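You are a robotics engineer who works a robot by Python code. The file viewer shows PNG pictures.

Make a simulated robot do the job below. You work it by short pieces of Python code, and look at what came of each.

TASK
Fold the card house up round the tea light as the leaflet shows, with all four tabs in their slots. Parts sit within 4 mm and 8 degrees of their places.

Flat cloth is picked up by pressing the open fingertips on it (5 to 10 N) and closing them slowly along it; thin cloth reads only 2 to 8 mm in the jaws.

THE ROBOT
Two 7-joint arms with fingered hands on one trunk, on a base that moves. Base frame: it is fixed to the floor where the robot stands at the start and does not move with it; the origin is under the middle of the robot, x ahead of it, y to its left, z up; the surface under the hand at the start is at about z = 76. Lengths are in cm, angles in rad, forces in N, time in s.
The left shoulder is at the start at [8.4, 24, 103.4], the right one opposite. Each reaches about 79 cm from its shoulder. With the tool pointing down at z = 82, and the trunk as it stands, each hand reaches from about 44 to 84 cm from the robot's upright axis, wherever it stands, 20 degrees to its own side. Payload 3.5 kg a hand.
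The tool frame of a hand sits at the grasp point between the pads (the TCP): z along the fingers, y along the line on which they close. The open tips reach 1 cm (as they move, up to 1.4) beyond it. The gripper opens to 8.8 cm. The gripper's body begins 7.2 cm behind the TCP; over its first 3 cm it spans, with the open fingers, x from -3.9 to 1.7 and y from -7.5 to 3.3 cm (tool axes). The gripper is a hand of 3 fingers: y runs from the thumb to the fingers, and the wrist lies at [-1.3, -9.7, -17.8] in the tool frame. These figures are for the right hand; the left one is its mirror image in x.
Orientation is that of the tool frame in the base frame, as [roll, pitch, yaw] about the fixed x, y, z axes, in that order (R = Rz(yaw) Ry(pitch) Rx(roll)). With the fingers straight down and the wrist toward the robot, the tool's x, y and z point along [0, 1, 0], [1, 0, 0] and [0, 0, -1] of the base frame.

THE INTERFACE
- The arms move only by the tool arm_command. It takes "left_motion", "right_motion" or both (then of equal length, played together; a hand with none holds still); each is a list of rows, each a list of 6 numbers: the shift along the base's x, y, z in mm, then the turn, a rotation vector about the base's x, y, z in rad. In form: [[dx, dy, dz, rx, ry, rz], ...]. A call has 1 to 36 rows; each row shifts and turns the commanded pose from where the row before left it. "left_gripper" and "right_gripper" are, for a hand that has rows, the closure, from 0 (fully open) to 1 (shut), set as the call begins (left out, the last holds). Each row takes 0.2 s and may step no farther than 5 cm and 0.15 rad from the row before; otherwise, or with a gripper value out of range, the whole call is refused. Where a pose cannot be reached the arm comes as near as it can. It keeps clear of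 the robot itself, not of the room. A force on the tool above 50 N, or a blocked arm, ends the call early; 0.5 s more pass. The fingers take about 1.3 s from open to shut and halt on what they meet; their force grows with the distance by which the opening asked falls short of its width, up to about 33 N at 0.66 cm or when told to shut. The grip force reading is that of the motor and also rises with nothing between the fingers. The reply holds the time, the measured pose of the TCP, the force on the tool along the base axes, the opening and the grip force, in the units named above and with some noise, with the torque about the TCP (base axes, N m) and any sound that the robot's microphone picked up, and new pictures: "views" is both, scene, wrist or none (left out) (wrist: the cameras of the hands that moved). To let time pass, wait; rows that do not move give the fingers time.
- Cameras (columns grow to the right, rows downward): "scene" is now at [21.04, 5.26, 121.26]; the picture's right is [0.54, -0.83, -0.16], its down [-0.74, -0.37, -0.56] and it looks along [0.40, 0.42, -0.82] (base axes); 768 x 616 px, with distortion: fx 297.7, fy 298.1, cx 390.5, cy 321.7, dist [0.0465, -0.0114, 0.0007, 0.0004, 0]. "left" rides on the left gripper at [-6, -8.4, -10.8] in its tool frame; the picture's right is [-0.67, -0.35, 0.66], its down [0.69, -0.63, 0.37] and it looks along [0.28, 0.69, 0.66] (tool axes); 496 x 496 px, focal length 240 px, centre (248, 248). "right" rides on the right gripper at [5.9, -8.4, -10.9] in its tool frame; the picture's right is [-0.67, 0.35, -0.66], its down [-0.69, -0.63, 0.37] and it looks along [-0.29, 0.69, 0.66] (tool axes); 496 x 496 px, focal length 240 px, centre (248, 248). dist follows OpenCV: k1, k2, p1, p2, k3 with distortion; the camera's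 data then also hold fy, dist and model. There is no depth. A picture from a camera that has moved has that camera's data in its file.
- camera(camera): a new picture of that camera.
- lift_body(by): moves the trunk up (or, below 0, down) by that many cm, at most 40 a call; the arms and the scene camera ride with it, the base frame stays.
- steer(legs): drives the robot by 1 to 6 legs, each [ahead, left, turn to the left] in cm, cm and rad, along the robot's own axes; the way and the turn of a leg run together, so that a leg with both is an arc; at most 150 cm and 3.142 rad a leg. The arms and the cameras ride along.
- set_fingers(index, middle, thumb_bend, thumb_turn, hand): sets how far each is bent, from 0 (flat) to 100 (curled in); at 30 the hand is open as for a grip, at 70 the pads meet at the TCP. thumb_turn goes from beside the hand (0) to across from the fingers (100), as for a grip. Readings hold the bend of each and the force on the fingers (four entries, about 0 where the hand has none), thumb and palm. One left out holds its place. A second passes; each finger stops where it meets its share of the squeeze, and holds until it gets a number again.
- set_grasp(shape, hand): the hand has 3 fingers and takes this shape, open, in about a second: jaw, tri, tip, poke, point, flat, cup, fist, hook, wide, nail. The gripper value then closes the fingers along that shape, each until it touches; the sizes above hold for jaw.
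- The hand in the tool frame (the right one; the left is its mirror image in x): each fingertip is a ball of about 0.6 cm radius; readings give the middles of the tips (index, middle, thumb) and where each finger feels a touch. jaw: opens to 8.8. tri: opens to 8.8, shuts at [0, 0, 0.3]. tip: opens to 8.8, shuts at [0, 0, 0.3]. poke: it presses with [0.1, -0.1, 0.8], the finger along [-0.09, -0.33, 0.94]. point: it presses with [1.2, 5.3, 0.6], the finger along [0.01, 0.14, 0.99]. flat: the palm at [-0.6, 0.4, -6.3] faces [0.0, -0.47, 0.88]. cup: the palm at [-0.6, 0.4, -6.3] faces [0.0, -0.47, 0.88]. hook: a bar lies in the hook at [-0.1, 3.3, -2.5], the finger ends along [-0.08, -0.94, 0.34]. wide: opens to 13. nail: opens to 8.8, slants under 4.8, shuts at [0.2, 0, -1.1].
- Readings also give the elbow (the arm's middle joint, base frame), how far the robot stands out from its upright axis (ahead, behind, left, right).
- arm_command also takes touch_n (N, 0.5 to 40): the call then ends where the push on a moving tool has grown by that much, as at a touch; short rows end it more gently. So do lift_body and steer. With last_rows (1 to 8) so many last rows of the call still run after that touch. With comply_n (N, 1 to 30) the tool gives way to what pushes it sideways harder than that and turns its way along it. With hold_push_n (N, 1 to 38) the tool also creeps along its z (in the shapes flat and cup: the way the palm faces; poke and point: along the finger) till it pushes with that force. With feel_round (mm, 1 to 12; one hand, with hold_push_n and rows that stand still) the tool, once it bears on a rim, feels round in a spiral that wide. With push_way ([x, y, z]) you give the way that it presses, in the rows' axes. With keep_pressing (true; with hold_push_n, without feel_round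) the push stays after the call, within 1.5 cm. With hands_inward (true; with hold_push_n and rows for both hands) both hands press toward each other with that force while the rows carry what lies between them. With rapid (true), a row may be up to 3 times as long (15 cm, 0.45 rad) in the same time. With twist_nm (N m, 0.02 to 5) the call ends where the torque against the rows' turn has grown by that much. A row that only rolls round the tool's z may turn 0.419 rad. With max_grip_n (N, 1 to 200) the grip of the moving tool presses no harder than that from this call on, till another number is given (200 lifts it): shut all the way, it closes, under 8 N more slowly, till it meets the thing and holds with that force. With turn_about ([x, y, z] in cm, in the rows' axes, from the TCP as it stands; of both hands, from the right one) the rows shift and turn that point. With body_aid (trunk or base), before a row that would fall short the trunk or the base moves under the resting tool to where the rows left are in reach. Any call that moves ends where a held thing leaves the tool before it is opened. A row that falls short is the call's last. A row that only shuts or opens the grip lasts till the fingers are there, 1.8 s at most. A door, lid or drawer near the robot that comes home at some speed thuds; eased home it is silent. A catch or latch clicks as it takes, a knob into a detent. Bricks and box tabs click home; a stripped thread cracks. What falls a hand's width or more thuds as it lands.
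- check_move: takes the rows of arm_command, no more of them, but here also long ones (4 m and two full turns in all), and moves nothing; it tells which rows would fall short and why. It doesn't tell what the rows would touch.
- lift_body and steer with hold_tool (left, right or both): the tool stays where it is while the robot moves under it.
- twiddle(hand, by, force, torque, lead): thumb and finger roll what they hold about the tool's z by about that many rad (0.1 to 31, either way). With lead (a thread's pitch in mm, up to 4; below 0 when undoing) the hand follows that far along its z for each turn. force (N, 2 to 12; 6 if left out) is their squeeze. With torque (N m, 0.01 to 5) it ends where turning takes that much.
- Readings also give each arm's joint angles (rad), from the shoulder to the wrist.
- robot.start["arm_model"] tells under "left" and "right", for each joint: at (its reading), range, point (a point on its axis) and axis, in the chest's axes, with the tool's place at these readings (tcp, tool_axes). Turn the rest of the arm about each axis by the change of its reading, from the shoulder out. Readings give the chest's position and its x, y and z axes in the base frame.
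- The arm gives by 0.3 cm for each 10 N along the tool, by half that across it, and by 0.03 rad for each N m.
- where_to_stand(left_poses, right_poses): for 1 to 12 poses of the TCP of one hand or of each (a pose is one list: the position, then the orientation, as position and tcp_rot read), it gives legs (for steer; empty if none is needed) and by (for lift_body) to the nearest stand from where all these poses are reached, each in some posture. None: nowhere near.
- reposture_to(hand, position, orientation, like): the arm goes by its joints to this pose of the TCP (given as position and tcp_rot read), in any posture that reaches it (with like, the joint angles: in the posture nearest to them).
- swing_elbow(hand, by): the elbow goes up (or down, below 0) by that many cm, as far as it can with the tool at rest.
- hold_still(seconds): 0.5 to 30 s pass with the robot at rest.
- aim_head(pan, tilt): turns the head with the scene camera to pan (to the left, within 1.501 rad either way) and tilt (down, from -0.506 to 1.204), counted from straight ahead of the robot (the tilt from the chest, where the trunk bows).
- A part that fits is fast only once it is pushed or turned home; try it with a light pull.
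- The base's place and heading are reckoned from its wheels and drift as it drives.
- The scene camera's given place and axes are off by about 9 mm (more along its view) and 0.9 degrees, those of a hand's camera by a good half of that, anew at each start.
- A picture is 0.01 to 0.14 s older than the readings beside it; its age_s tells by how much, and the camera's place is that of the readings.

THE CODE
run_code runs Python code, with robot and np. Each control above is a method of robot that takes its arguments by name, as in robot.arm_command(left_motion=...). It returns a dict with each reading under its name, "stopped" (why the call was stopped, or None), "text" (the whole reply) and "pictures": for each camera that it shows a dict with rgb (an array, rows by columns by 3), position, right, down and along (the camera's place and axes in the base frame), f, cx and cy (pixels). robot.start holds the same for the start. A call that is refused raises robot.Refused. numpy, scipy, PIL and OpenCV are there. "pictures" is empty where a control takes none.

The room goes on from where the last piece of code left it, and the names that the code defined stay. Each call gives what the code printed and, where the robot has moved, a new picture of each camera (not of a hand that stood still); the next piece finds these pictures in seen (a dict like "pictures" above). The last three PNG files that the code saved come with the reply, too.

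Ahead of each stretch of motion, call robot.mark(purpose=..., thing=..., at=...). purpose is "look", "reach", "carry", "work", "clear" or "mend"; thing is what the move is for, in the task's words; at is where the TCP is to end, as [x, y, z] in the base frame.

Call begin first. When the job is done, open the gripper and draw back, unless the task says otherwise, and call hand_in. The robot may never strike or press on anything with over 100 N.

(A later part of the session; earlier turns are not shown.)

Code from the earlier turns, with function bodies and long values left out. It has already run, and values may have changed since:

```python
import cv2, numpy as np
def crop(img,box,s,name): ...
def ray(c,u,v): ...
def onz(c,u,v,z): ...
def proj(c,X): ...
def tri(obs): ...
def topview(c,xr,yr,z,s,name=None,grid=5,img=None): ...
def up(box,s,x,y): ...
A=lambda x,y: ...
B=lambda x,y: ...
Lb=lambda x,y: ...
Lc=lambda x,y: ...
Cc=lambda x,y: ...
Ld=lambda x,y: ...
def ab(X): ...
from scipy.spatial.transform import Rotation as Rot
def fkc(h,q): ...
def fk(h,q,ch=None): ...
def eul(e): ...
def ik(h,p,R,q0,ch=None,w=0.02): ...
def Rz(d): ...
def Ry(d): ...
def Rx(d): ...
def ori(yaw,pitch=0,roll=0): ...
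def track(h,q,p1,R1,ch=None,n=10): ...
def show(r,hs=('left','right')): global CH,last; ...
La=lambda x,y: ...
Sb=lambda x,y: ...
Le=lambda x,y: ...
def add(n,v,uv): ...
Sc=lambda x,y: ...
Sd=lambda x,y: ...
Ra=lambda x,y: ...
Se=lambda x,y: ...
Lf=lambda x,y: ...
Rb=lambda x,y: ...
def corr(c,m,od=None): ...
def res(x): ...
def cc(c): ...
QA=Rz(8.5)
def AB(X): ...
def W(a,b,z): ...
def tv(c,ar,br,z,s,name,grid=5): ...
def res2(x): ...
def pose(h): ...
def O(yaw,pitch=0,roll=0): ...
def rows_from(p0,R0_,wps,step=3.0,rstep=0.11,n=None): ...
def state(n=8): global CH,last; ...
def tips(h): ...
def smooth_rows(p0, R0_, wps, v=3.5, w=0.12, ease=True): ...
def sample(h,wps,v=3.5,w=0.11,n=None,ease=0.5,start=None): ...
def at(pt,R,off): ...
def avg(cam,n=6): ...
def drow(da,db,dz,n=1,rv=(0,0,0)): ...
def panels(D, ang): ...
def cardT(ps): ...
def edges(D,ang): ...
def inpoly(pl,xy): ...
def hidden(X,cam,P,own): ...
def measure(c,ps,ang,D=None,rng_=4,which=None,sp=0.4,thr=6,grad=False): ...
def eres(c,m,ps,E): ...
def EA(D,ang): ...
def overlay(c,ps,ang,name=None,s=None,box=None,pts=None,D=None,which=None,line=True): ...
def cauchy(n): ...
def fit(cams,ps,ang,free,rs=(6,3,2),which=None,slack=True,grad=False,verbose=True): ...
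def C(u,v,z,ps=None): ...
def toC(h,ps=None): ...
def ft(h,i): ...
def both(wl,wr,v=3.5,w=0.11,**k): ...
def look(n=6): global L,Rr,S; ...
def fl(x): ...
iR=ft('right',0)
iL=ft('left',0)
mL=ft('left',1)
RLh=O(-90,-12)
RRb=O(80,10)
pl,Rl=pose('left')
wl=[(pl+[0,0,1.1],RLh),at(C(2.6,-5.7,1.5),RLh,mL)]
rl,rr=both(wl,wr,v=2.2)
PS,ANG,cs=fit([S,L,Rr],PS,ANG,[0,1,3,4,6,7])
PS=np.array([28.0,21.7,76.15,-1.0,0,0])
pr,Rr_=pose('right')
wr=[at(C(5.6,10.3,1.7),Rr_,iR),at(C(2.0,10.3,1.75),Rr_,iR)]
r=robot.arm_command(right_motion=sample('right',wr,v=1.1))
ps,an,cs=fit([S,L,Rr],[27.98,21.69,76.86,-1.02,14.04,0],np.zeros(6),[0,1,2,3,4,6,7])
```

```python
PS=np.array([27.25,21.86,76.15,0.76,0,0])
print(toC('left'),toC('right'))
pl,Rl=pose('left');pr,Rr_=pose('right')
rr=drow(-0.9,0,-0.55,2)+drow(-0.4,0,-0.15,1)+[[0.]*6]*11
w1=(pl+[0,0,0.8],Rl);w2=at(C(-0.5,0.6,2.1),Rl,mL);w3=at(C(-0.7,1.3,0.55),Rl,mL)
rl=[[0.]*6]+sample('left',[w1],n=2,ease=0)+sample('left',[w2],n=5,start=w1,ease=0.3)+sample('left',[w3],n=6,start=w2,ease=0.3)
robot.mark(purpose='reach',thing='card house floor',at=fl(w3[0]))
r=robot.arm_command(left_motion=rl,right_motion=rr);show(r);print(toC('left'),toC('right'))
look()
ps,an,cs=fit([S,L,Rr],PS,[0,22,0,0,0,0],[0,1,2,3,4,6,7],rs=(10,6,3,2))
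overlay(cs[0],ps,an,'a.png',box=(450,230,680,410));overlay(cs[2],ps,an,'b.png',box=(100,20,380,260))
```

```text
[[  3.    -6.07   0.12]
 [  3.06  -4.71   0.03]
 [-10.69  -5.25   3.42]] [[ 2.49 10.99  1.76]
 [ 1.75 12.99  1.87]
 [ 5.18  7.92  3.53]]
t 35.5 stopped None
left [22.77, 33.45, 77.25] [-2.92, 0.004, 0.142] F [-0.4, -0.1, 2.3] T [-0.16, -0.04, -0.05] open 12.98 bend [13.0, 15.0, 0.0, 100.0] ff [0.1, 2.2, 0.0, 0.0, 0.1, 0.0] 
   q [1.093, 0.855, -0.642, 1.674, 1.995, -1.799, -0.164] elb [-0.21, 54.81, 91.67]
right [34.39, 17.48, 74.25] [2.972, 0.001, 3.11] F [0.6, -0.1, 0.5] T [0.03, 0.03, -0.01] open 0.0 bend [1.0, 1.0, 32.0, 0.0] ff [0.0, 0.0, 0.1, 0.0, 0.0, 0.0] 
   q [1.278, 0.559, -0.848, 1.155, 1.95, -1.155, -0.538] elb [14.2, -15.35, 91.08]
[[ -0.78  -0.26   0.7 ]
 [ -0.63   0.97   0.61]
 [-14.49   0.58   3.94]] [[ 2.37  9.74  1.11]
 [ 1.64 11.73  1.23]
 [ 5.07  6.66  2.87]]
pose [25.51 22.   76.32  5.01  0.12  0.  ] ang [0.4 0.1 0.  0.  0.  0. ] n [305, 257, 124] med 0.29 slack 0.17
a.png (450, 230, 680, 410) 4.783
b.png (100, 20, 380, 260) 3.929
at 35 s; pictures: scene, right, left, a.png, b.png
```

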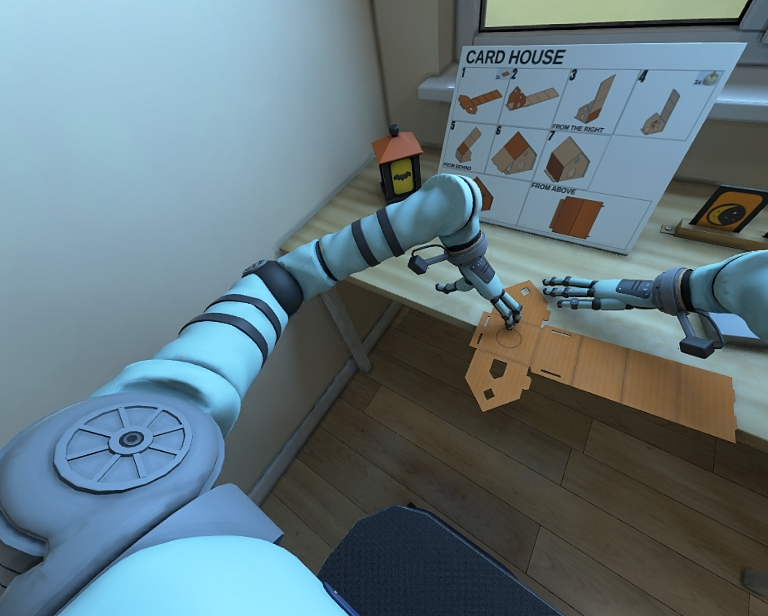

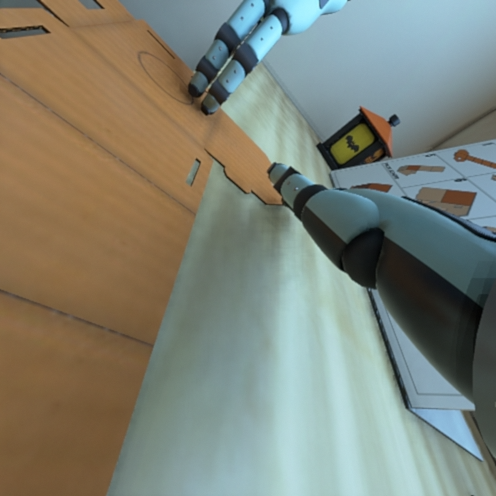

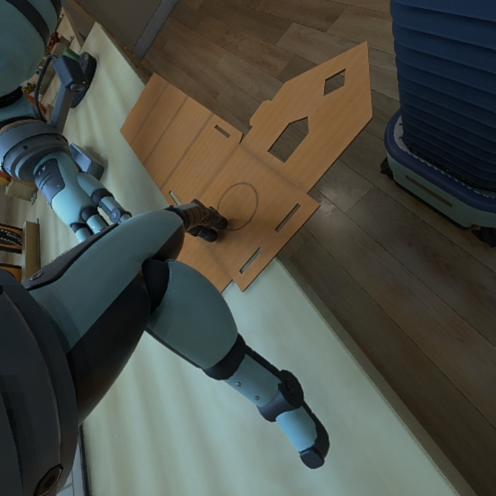

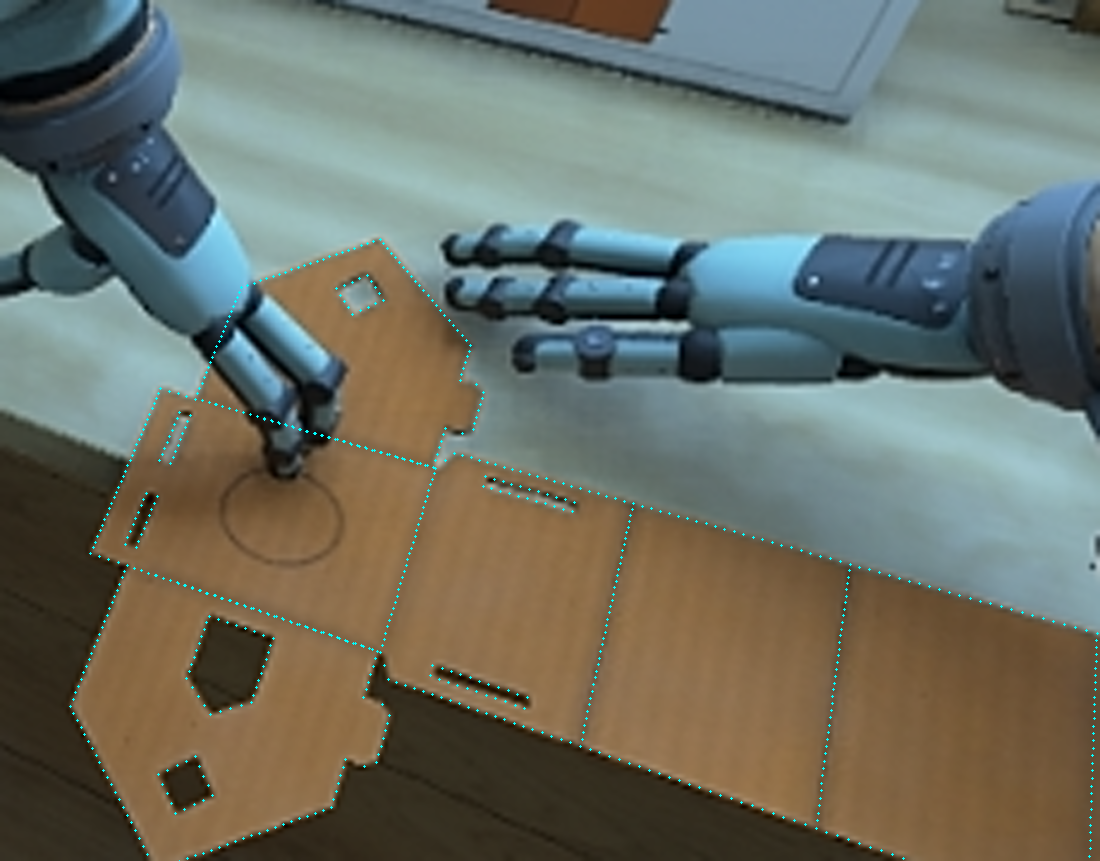

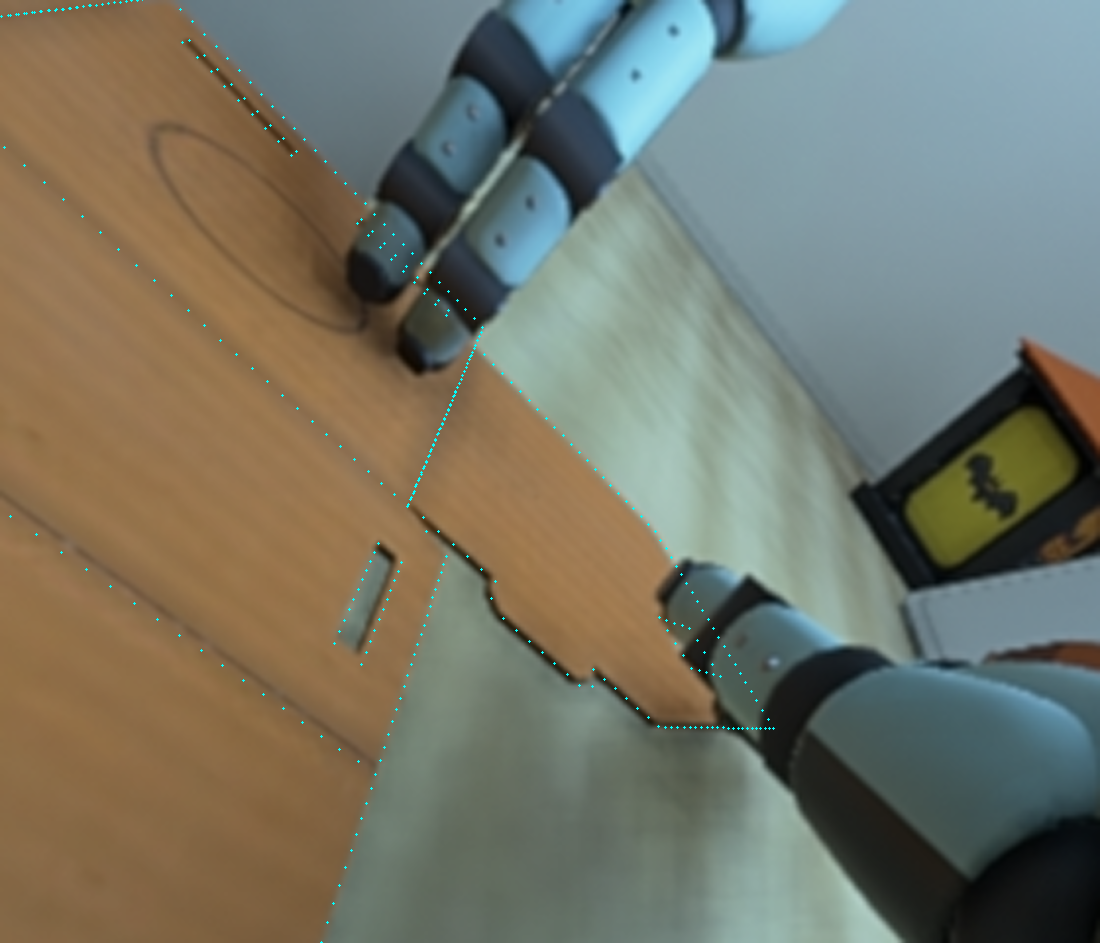

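```python
p,R=pose('left')
robot.mark(purpose='mend',thing='card house',at=fl(p+W(2.3,0,0)))
off=R@(iL+mL)/2
rv=-np.radians(4)*W(0,1,0)+np.radians(-4)*np.array([0,0,1.])
rows=[[0.]*6]*3+drow(2.3,0,0,7,rv)
r=robot.arm_command(left_motion=rows,hold_push_n=8,push_way=[0,0,-1],turn_about=[float(x) for x in off]);show(r);print(tips('left').round(2),tips('right').round(2))
look()
PS,an,cs=fit([S,L,Rr],[27.7,22,76.15,3,0,0],np.zeros(6),[0,1,3],rs=(10,6,3,2))
print(toC('left'),toC('right'))
```

```text
t 38.0 stopped None
left [25.45, 33.75, 77.22] [-2.93, -0.067, 0.066] F [-2.6, -0.4, 8.5] T [-0.57, -0.03, -0.18] open 12.98 bend [13.0, 15.0, 0.0, 100.0] ff [0.0, 7.9, 0.1, 0.0, 0.1, 0.0] 
   q [1.112, 0.808, -0.621, 1.578, 1.958, -1.794, -0.321] elb [0.44, 53.68, 91.25]
right [34.38, 17.44, 74.28] [2.972, 0.001, 3.11] F [-0.7, 0.4, -0.8] T [0.03, -0.01, 0.02] open 0.0 bend [1.0, 1.0, 32.0, 0.0] ff [0.0, 0.1, 0.1, 0.0, 0.1, 0.0] 
   q [1.279, 0.557, -0.848, 1.15, 1.95, -1.155, -0.539] elb [14.27, -15.15, 91.3]
[[29.16 22.59 76.87]
 [30.61 22.25 76.92]
 [30.64 36.27 79.99]] [[37.   19.58 77.29]
 [38.99 20.34 77.41]
 [33.96 16.84 79.05]]
pose [26.75 22.11 76.15  1.82  0.    0.  ] ang [0. 0. 0. 0. 0. 0.] n [301, 262, 139] med 0.33 slack 0.31
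[[ -0.4    2.43   0.72]
 [ -0.01   3.86   0.77]
 [-14.02   4.34   3.84]] [[ 2.86 10.17  1.14]
 [ 2.16 12.18  1.26]
 [ 5.5   7.04  2.9 ]]
at 38 s; pictures: scene, left
```

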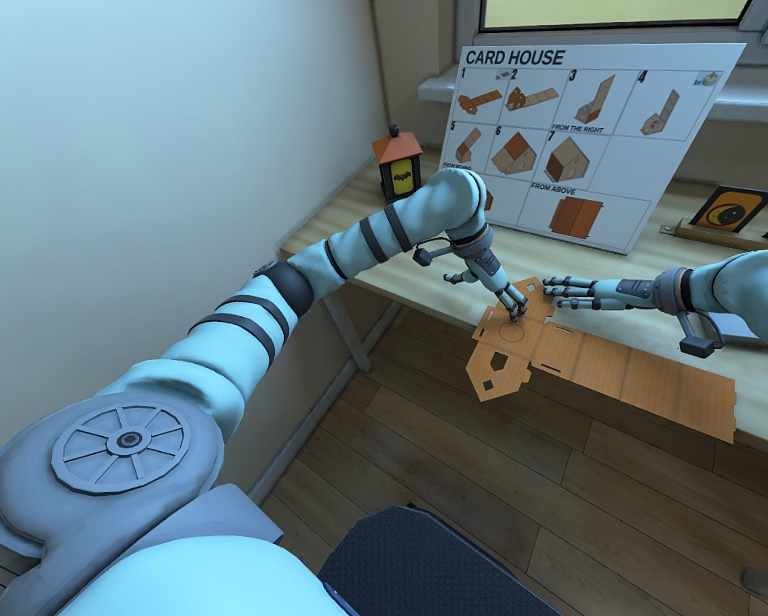

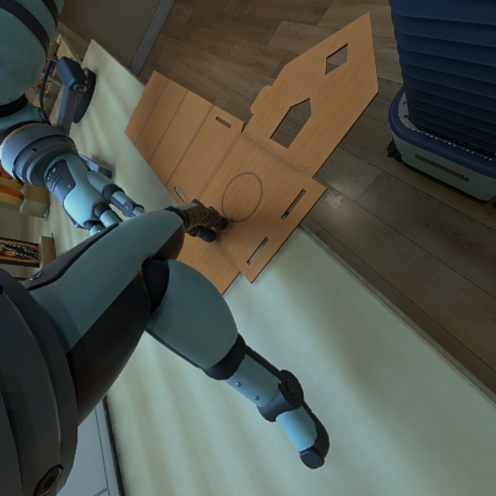

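```python
iL=np.array([-0.43,7.08,-1.27]);mL=np.array([0.88,7.12,-1.08])
def Rb(deg): return Rot.from_rotvec(-np.radians(deg)*W(0,1,0)).as_matrix()   # far side up
pl,Rl=pose('left');pr,Rr_=pose('right')
RLs=Rb(5)@O(-90,-12)
w1=(pl+[0,0,1.1],Rl);w2=at((25.95,21.3,77.65),RLs,mL)
rl=sample('left',[w1],n=3,ease=0)+[[0.]*6]+sample('left',[w2],n=5,start=w1)
rr=sample('right',[at(C(7.2,9.9,2.2),Rr_,iR)],n=9)
robot.mark(purpose='mend',thing='card house floor',at=fl(w2[0]))
r=robot.arm_command(left_motion=rl,right_motion=rr);show(r);print(tips('left').round(2))
r=robot.set_fingers(thumb_bend=0,hand='right');show(r,('right',));print(r['right_fingertips'])
look()
PS,an,cs=fit([S,L,Rr],PS,np.zeros(6),[0,1,3],rs=(10,6,3,2))
print(toC('left'),toC('right'))
tv(L,(20,34),(14,32),76.0,60,'a.png',grid=1)
```

```text
t 40.3 stopped None
left [20.84, 32.25, 77.72] [-2.917, -0.087, 0.153] F [0.5, -0.1, 0.7] T [0.01, 0.0, 0.0] open 12.96 bend [13.0, 16.0, 0.0, 100.0] ff [0.0, 0.0, 0.0, 0.0, 0.0, 0.0] 
   q [1.037, 0.894, -0.639, 1.862, 1.876, -1.726, -0.084] elb [-1.86, 56.02, 91.2]
right [34.95, 13.1, 75.27] [2.972, -0.001, 3.11] F [0.5, 0.8, 1.1] T [-0.01, 0.01, 0.01] open 0.0 bend [1.0, 1.0, 32.0, 0.0] ff [0.0, 0.0, 0.1, 0.0, 0.1, 0.1] 
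   q [1.239, 0.661, -0.806, 1.222, 2.012, -1.211, -0.553] elb [13.89, -18.54, 91.56]
[[25.01 21.73 77.27]
 [26.49 21.79 77.29]
 [25.22 35.44 80.58]]
t 41.5 stopped None
right [34.94, 13.12, 75.27] [2.972, -0.001, 3.11] F [0.8, 0.8, -0.4] T [0.02, 0.02, -0.03] open 12.06 bend [1.0, 1.0, 5.0, 5.0] ff [0.0, 0.0, 0.0, 0.0, 0.1, 0.1] 
   q [1.239, 0.661, -0.806, 1.223, 2.012, -1.211, -0.552] elb [13.89, -18.54, 91.56]
[[0.87, 7.9, -1.8], [-0.91, 8.88, -1.65], [8.99, -1.91, -6.48]]
pose [27.09 22.37 76.15  0.67  0.    0.  ] ang [0. 0. 0. 0. 0. 0.] n [293, 246, 109] med 0.31 slack 0.2
[[  0.63  -2.1    1.14]
 [  0.59  -0.61   1.17]
 [-13.09  -1.69   4.42]] [[ 7.15  9.81  2.23]
 [ 6.52 11.74  2.24]
 [15.88 -0.15  5.19]]
at 41 s; pictures: scene, right, left, a.png
```

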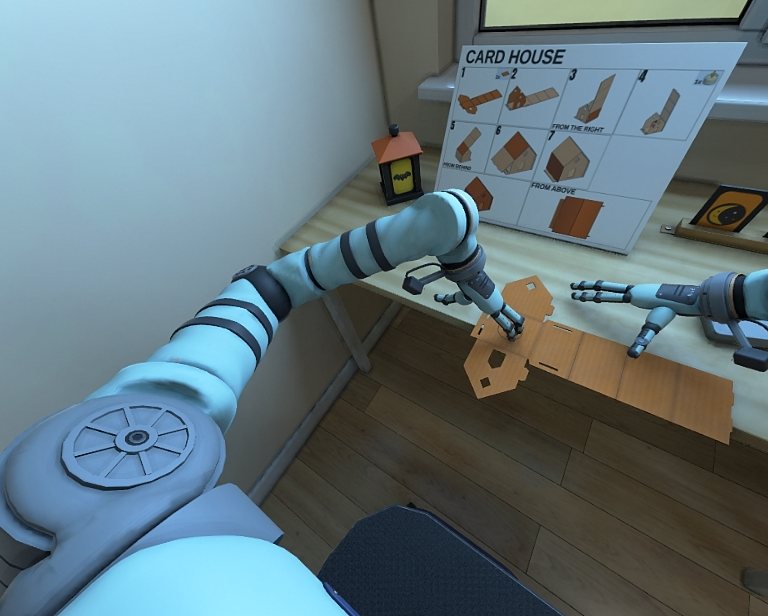

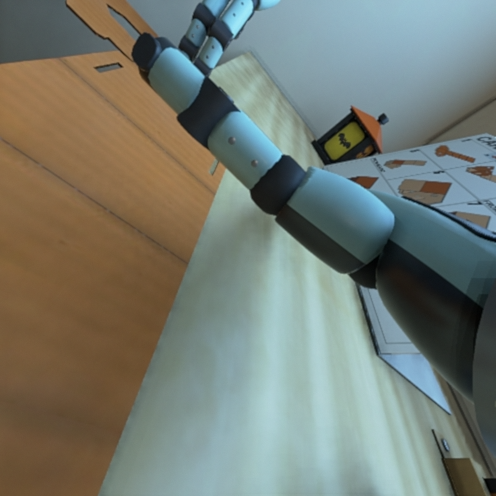

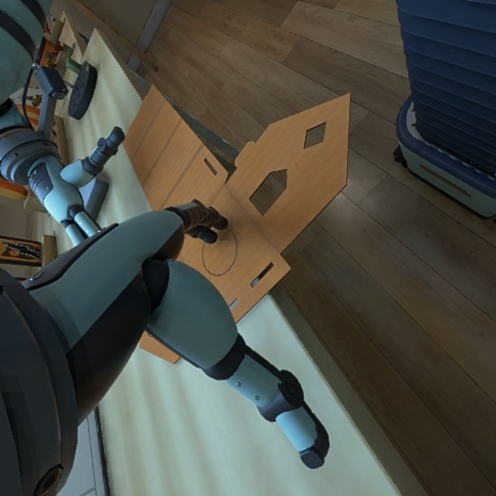

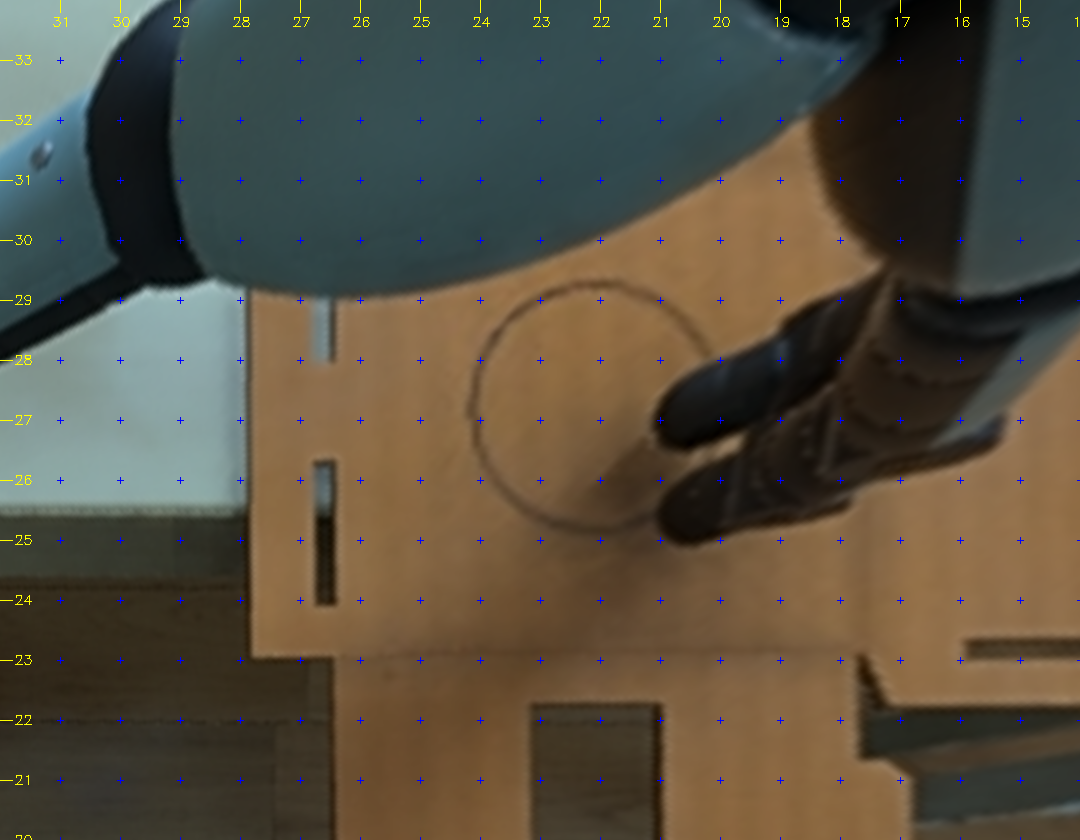

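```python
robot.mark(purpose='work',thing='card house floor',at=fl(pose('left')[0]+W(-0.4,0,-0.6)))
r=robot.arm_command(left_motion=drow(-0.4,0,-0.25,1)+drow(0,0,-0.8,4),touch_n=1.5);show(r,('left',));print(tips('left').round(2))
p,R=pose('left');tm=tips('left')[1]
if tm[0]>25.8 and r['stopped']:
    E=W(25.3,tm[1],76.0)
    rows=[[0.]*6]*3+drow(0,0,0,6,-np.radians(12)*W(0,1,0))
    r=robot.arm_command(left_motion=rows,hold_push_n=5,push_way=[0,0,-1],turn_about=[float(x) for x in E-p]);show(r,('left',));print(tips('left').round(2))
look()
ps,an,cs=fit([S,L,Rr],[PS[0],PS[1],76.5,PS[3],7,0],np.zeros(6),[0,1,2,3,4,6,7],rs=(10,6,3,2))
```

```text
t 42.6 stopped stopped in row 3 (left hand): the force on the tool changed by as much as was asked; the commanded pose now lies on the row's line, as far along as the tool got
left [20.37, 32.16, 77.26] [-2.92, -0.087, 0.152] F [0.6, 0.5, 0.1] T [-0.03, 0.01, 0.0] open 12.98 bend [13.0, 15.0, 0.0, 100.0] ff [0.0, 0.3, 0.0, 0.1, 0.0, 0.1] 
   q [1.023, 0.897, -0.642, 1.878, 1.866, -1.716, -0.082] elb [-2.27, 56.02, 91.18]
[[24.52 21.71 76.83]
 [25.94 21.62 76.89]
 [24.75 35.43 80.1 ]]
t 44.9 stopped None
left [20.15, 32.04, 77.09] [-2.922, -0.294, 0.156] F [0.4, 0.1, 3.5] T [-0.29, -0.06, -0.07] open 12.92 bend [12.0, 15.0, 0.0, 100.0] ff [1.4, 2.8, 0.0, 0.0, 0.1, 0.1] 
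   q [0.908, 0.913, -0.59, 2.047, 1.604, -1.611, -0.103] elb [-4.97, 57.07, 88.98]
[[24.38 21.54 76.59]
 [25.79 21.54 76.95]
 [23.91 35.35 79.83]]
pose [27.05 22.35 76.41  0.73  5.83  0.  ] ang [0.4 0.1 0.  0.  0.  0. ] n [289, 235, 67] med 0.15 slack 0.19
at 45 s; pictures: scene, right, left
```

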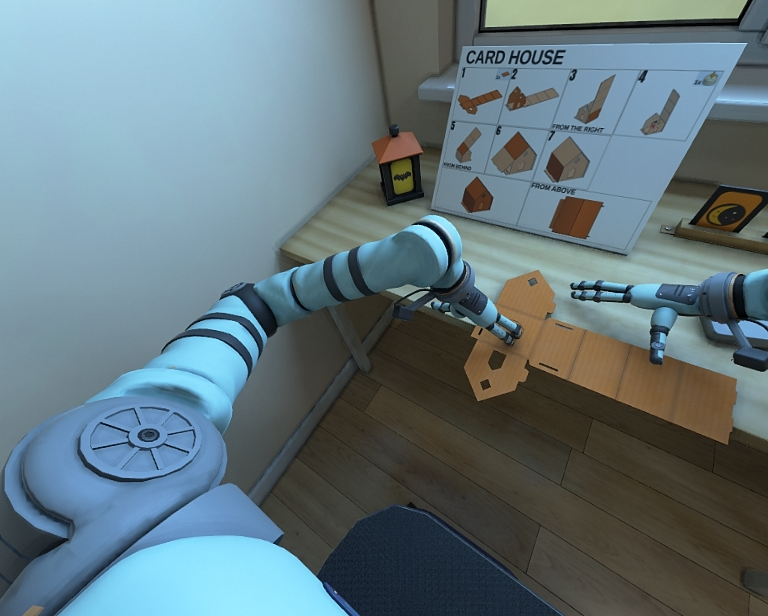

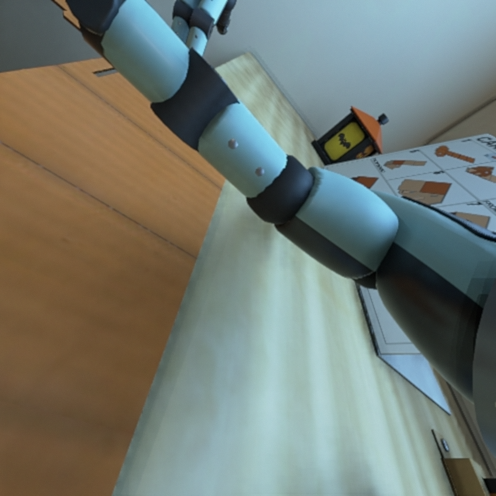

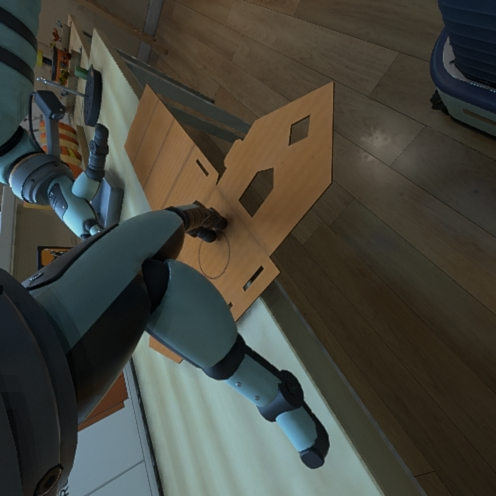

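```python
p,R=pose('left');tm=tips('left')[1];E=W(25.3,tm[1],76.0)
rows=[[0.]*6]*1+drow(0,0,0,5,-np.radians(9)*W(0,1,0))
r=robot.arm_command(left_motion=rows,hold_push_n=5,push_way=[0,0,-1],turn_about=[float(x) for x in E-p]);show(r);print(tips('left').round(2),r['right_fingertips'])
look()
ps,an,cs=fit([S,L,Rr],[PS[0],PS[1],76.6,PS[3],14,0],np.zeros(6),[0,1,2,3,4,6,7],rs=(10,6,3,2))
print(toC('right'))
```

```text
t 46.6 stopped None
left [19.85, 32.06, 76.93] [-2.929, -0.452, 0.16] F [0.1, -0.1, 4.8] T [-0.4, -0.08, -0.07] open 12.99 bend [13.0, 15.0, 0.0, 100.0] ff [1.3, 3.7, 0.0, 0.0, 0.0, 0.0] 
   q [0.81, 0.909, -0.56, 2.157, 1.386, -1.534, -0.124] elb [-6.95, 57.17, 87.65]
right [34.91, 13.11, 75.29] [2.972, 0.001, 3.11] F [0.7, 0.4, 0.2] T [0.0, -0.06, 0.0] open 13.9 bend [0.0, 1.0, 0.0, 6.0] ff [0.0, 0.0, 0.1, 0.0, 0.1, 0.0] 
   q [1.239, 0.66, -0.806, 1.218, 2.014, -1.213, -0.555] elb [13.68, -18.46, 91.55]
[[24.15 21.65 76.46]
 [25.48 21.56 77.08]
 [23.19 35.42 79.48]] [[0.95, 7.99, -1.95], [-0.91, 8.88, -1.65], [9.0, -3.93, -7.67]]
pose [27.   22.33 76.68  0.75 15.56  0.  ] ang [ 0.  -0.4  0.   0.   0.   0. ] n [287, 236, 97] med 0.3 slack 0.17
[[ 7.08  9.7   2.41]
 [ 6.52 11.71  2.27]
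 [18.03 -0.63  6.03]]
at 47 s; pictures: scene, left
```

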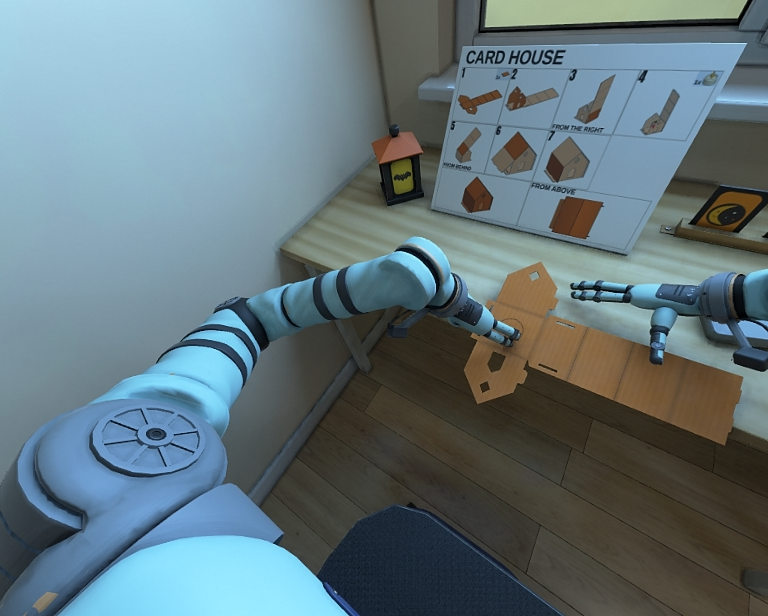

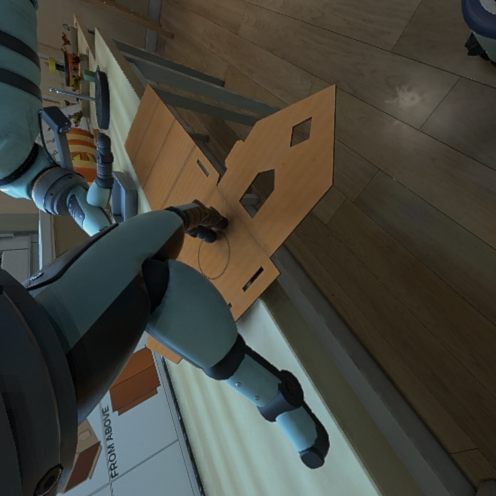

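```python
PS=np.array([27.05,22.34,76.15,0.75,0,0])
iR=np.array([0.92,7.92,-1.85]);mR=np.array([-0.91,8.88,-1.65])
pr,Rr_=pose('right')
wr=[at(C(5.9,9.8,0.95),Rr_,iR),at(C(1.5,9.8,0.82),Rr_,iR)]
robot.mark(purpose='reach',thing='back gable',at=fl(wr[-1][0]))
r=robot.arm_command(right_motion=sample('right',wr,v=1.1));show(r);print(toC('right'))
look()
ps,an,cs=fit([S,L,Rr],ps,np.zeros(6),[0,1,2,3,4,6,7],rs=(6,3,2))
overlay(cs[0],ps,an,'a.png',box=(450,230,680,410),line=False)
```

```text
t 49.3 stopped None
left [19.85, 32.02, 76.95] [-2.93, -0.456, 0.16] F [-0.7, 0.0, 5.9] T [-0.36, -0.11, -0.07] open 12.99 bend [12.0, 15.0, 0.0, 100.0] ff [0.0, 5.6, 0.0, 0.0, 0.0, 0.0] 
   q [0.808, 0.909, -0.56, 2.161, 1.381, -1.532, -0.127] elb [-6.88, 57.18, 87.83]
right [34.04, 18.81, 73.85] [2.972, -0.001, 3.11] F [-0.8, 0.7, -0.8] T [-0.04, -0.01, -0.01] open 13.9 bend [0.0, 1.0, 0.0, 6.0] ff [0.1, 0.0, 0.0, 0.0, 0.0, 0.0] 
   q [1.281, 0.522, -0.845, 1.129, 1.922, -1.148, -0.534] elb [14.2, -14.14, 91.12]
[[ 1.3   9.8   0.97]
 [ 0.75 11.8   0.82]
 [12.24 -0.54  4.61]]
pose [26.89 22.52 76.7   0.58 17.21  0.  ] ang [0.2 0.6 0.  0.  0.  0. ] n [288, 236, 66] med 0.28 slack 0.13
a.png (450, 230, 680, 410) 4.783
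at 49 s; pictures: scene, right, a.png
```

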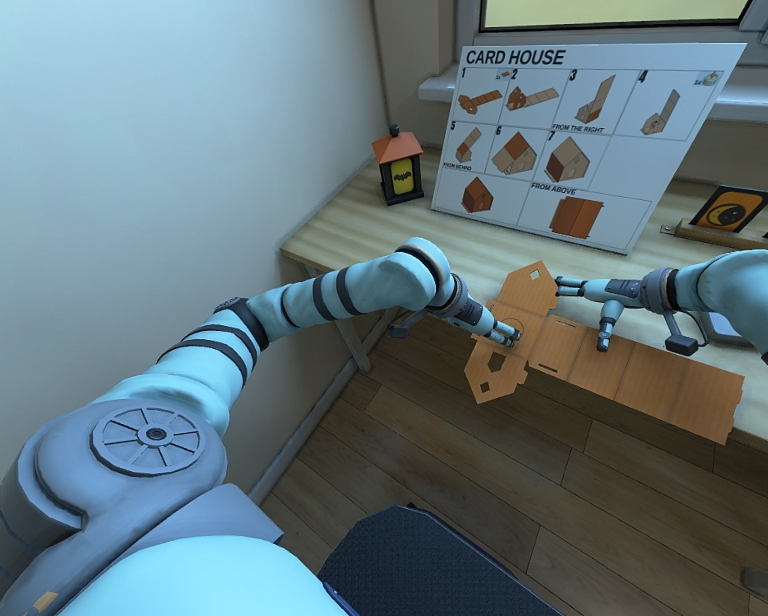

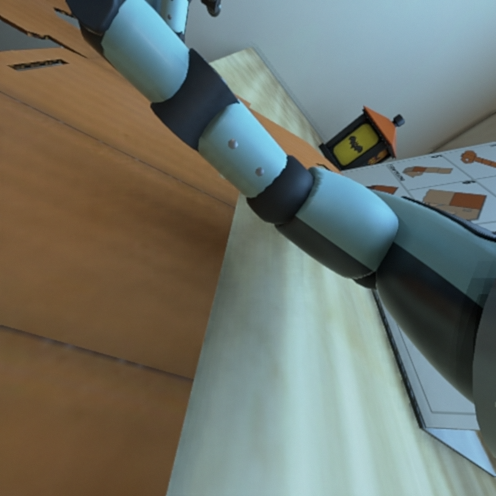

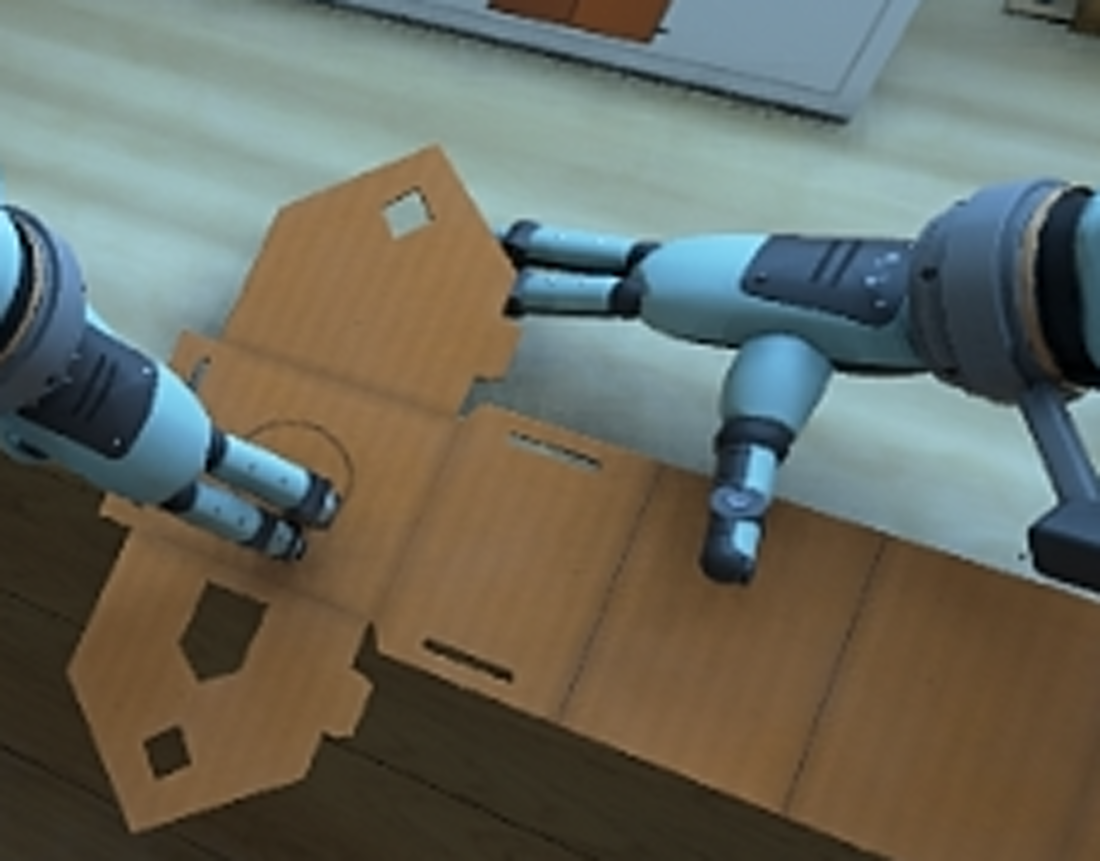

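```python
p,R=pose('left');tm=tips('left')[1];E=W(25.3,tm[1],76.0)
robot.mark(purpose='work',thing='back gable',at=fl(p+W(1.8,0,0.2)))
rows=[[0.]*6]*1+drow(0.3,0,0,5,np.radians(10)*W(0,1,0))+drow(0.9,0,0,5,np.radians(11)*W(0,1,0))
r=robot.arm_command(left_motion=rows,hold_push_n=8,push_way=[0,0,-1],turn_about=[float(x) for x in E-p]);show(r);print(tips('left').round(2))
look()
for b0,t0 in((28,0),(15,8),(0,17)):
    ps,an,cs=fit([S,L,Rr],[PS[0]+.5,PS[1],76.2,PS[3],t0,0],[0,b0,0,0,0,0],[0,1,2,3,4,6,7],rs=(10,6,3,2))
overlay(cs[0],ps,an,'a.png',box=(450,230,680,410))
```

```text
t 52.0 stopped None
left [21.43, 32.12, 77.17] [-2.94, -0.092, 0.146] F [-3.2, 0.2, 8.1] T [-0.62, -0.17, -0.34] open 12.99 bend [12.0, 14.0, 0.0, 100.0] ff [0.1, 8.7, 0.0, 0.1, 0.1, 0.0] 
   q [1.037, 0.892, -0.648, 1.827, 1.869, -1.682, -0.143] elb [-1.88, 55.77, 90.96]
right [34.05, 18.51, 73.81] [2.974, 0.001, 3.11] F [-0.1, 0.6, -1.3] T [-0.04, -0.01, -0.02] open 13.91 bend [0.0, 1.0, 0.0, 6.0] ff [1.1, 0.1, 0.0, 0.1, 0.0, 0.0] 
   q [1.281, 0.522, -0.845, 1.126, 1.923, -1.15, -0.536] elb [14.2, -14.14, 91.12]
[[25.4  21.39 76.94]
 [26.81 21.28 77.03]
 [25.83 35.29 79.87]]
pose [27.28 22.48 76.26  2.95  0.89  0.  ] ang [ 1.2 29.4  0.   0.   0.   0. ] n [296, 217, 92] med 0.43 slack 0.19
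pose [27.28 22.48 76.26  2.95  0.89  0.  ] ang [ 1.2 29.4  0.   0.   0.   0. ] n [296, 217, 92] med 0.43 slack 0.19
pose [27.35 22.49 76.16  2.73  1.7   0.  ] ang [-31.7  29.    0.    0.    0.    0. ] n [297, 146, 74] med 0.58 slack 0.17
a.png (450, 230, 680, 410) 4.783
at 53 s; pictures: scene, left, a.png
```

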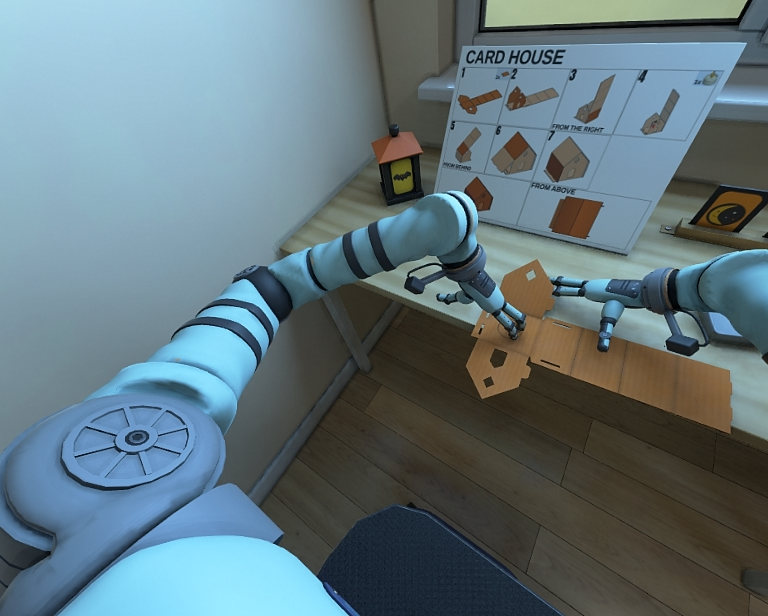

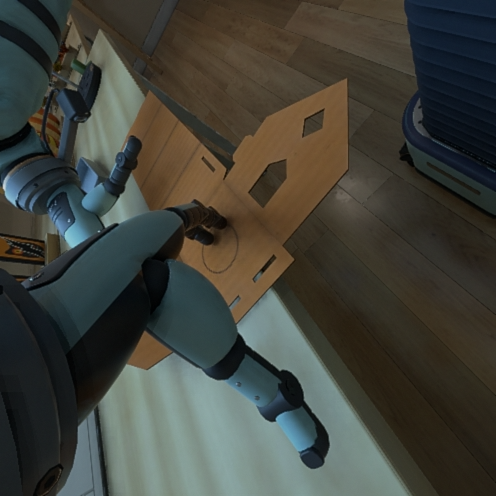

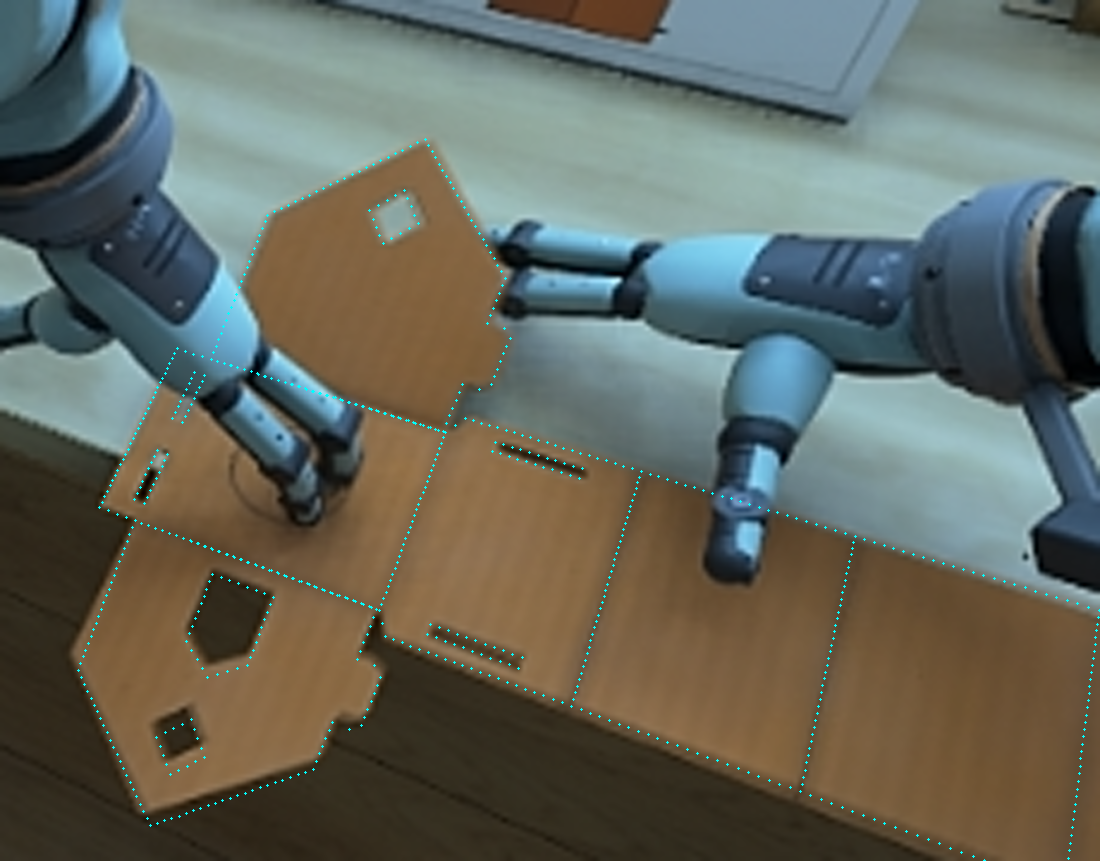

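```python
p,R=pose('left')
robot.mark(purpose='work',thing='card house floor',at=fl(p+W(1.3,1.2,0)))
rows=drow(1.3,1.2,0,5)+[[0.]*6]*1
r=robot.arm_command(left_motion=rows,hold_push_n=11,push_way=[0,0,-1],keep_pressing=True);show(r);print(tips('left').round(2))
look()
ps,an,cs=fit([S,L,Rr],[27.6,22.8,76.2,3,0,0],[0,32,0,0,0,0],[0,1,2,3,4,6,7],rs=(10,6,3,2))
PS=ps.copy();PS[2]=76.15;PS[4]=0;ANG=an
print(toC('left'),toC('right'))
overlay(cs[0],ps,an,'a.png',box=(450,230,680,410))
```

```text
t 54.0 stopped None
left [22.55, 33.34, 76.92] [-2.94, -0.091, 0.151] F [-1.6, -3.1, 9.4] T [-0.78, -0.12, -0.15] open 12.98 bend [12.0, 13.0, 0.0, 100.0] ff [0.0, 9.8, 0.1, 0.0, 0.1, 0.1] 
   q [1.04, 0.892, -0.635, 1.765, 1.887, -1.682, -0.201] elb [-1.89, 55.68, 91.01]
right [34.06, 18.48, 73.82] [2.972, -0.001, 3.11] F [0.2, 0.7, -0.3] T [-0.02, 0.01, -0.03] open 13.86 bend [1.0, 1.0, 0.0, 6.0] ff [1.1, 0.1, 0.0, 0.0, 0.0, 0.0] 
   q [1.281, 0.522, -0.845, 1.127, 1.923, -1.148, -0.536] elb [14.2, -14.14, 91.12]
[[26.73 22.43 76.69]
 [28.01 22.27 76.8 ]
 [27.09 36.33 79.62]]
pose [27.88 23.25 76.22  6.48  0.27  0.  ] ang [ 0.4 22.4  0.   0.   0.   0. ] n [293, 220, 85] med 0.3 slack 0.16
[[  0.69  -1.24   0.54]
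 [  0.99   0.02   0.65]
 [-13.09   0.69   3.47]] [[ 3.59  8.66  0.69]
 [ 3.06 10.67  0.79]
 [13.26 -2.75  4.58]]
a.png (450, 230, 680, 410) 4.783
at 54 s; pictures: scene, left, a.png
```

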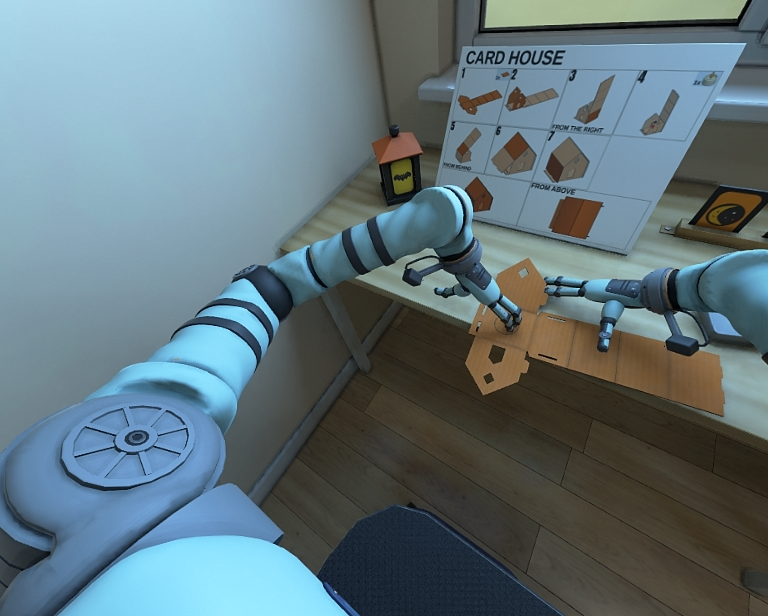

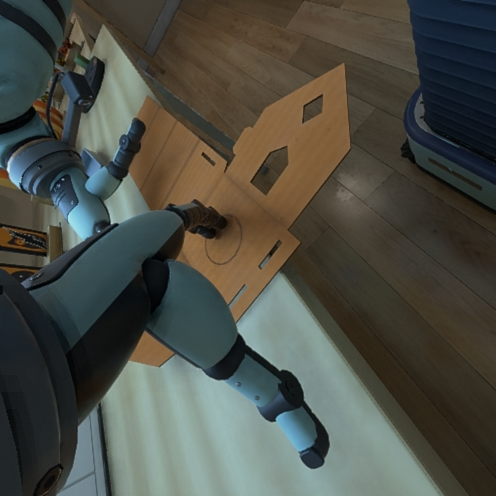

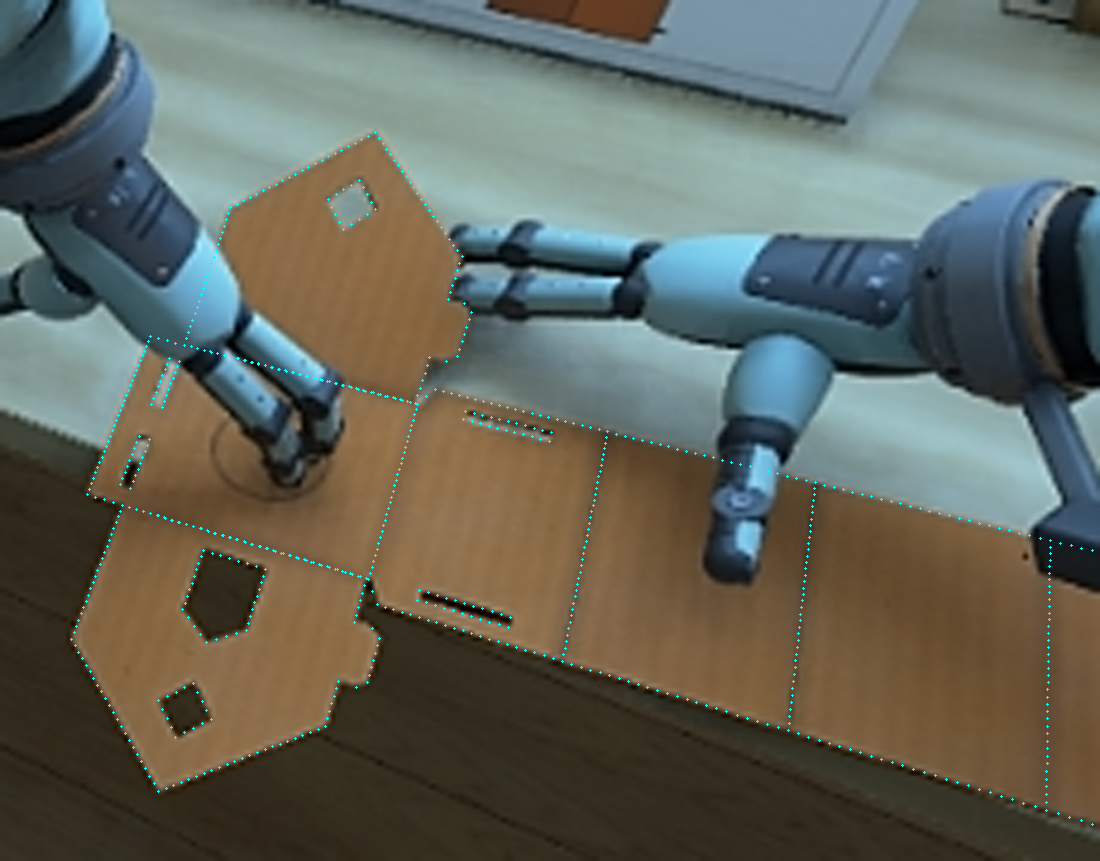

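```python
KR=iR-2.7*np.array([0,.8,.6])
def arcB(th,s=5.7,g=0.78,u=4.0): 
    t=np.radians(th);return C(u,4+s*np.cos(t)+g*np.sin(t),s*np.sin(t)-g*np.cos(t)-0.07)
def Oc(yaw,pitch=0,roll=0): return O(yaw+PS[3],pitch,roll)
wr=[at(arcB(th),Oc(y,10),KR) for th,y in((34,75),(45,78),(60,81),(75,84),(90,86),(104,86))]
rr=sample('right',wr,v=0.8,ease=0.3);print(len(rr),robot.check_move(right_motion=rr)['text'])
robot.mark(purpose='work',thing='back gable',at=fl(wr[-1][0]))
r=robot.arm_command(right_motion=rr);show(r)
look()
ps,an,cs=fit([S,L,Rr],PS,[0,104,0,0,0,0],[0,1,2,3,4,6,7],rs=(10,6,3,2))
print(toC('left'),toC('right'))
overlay(cs[0],ps,an,'a.png',box=(450,230,680,410))
```

```text
13 every row is in reach
right fingertips at the last pose, as now bent (base frame): [[28.0, 26.6, 80.4], [29.6, 28.0, 80.5], [22.5, 12.7, 84.1]]
t 56.9 stopped None
left [22.67, 33.52, 77.02] [-2.942, -0.092, 0.159] F [-0.4, 1.0, 11.0] T [-0.8, -0.21, -0.02] open 12.97 bend [12.0, 16.0, 0.0, 100.0] ff [0.0, 11.2, 0.0, 0.0, 0.1, 0.0] 
   q [1.04, 0.895, -0.632, 1.766, 1.885, -1.679, -0.197] elb [-1.69, 56.15, 91.16]
right [30.37, 19.41, 77.36] [2.964, 0.001, -2.951] F [1.3, 0.3, 0.4] T [-0.03, -0.01, -0.08] open 13.89 bend [0.0, 1.0, 0.0, 6.0] ff [0.9, 0.0, 0.1, 0.0, 0.0, 0.0] 
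   q [1.309, 0.536, -0.819, 1.22, 2.065, -1.337, -0.565] elb [14.9, -14.35, 91.96]
pose [28.1  23.81 76.23 10.73  0.48  0.  ] ang [  0.7 106.4   0.    0.    0.    0. ] n [280, 230, 157] med 0.36 slack 0.12
[[  0.55  -1.02   0.66]
 [  0.64   0.52   0.7 ]
 [-13.24   0.79   3.56]] [[ 1.43  3.6   4.43]
 [ 0.69  5.53  4.4 ]
 [13.63 -5.33  8.06]]
a.png (450, 230, 680, 410) 4.783
at 57 s; pictures: scene, right, a.png
```

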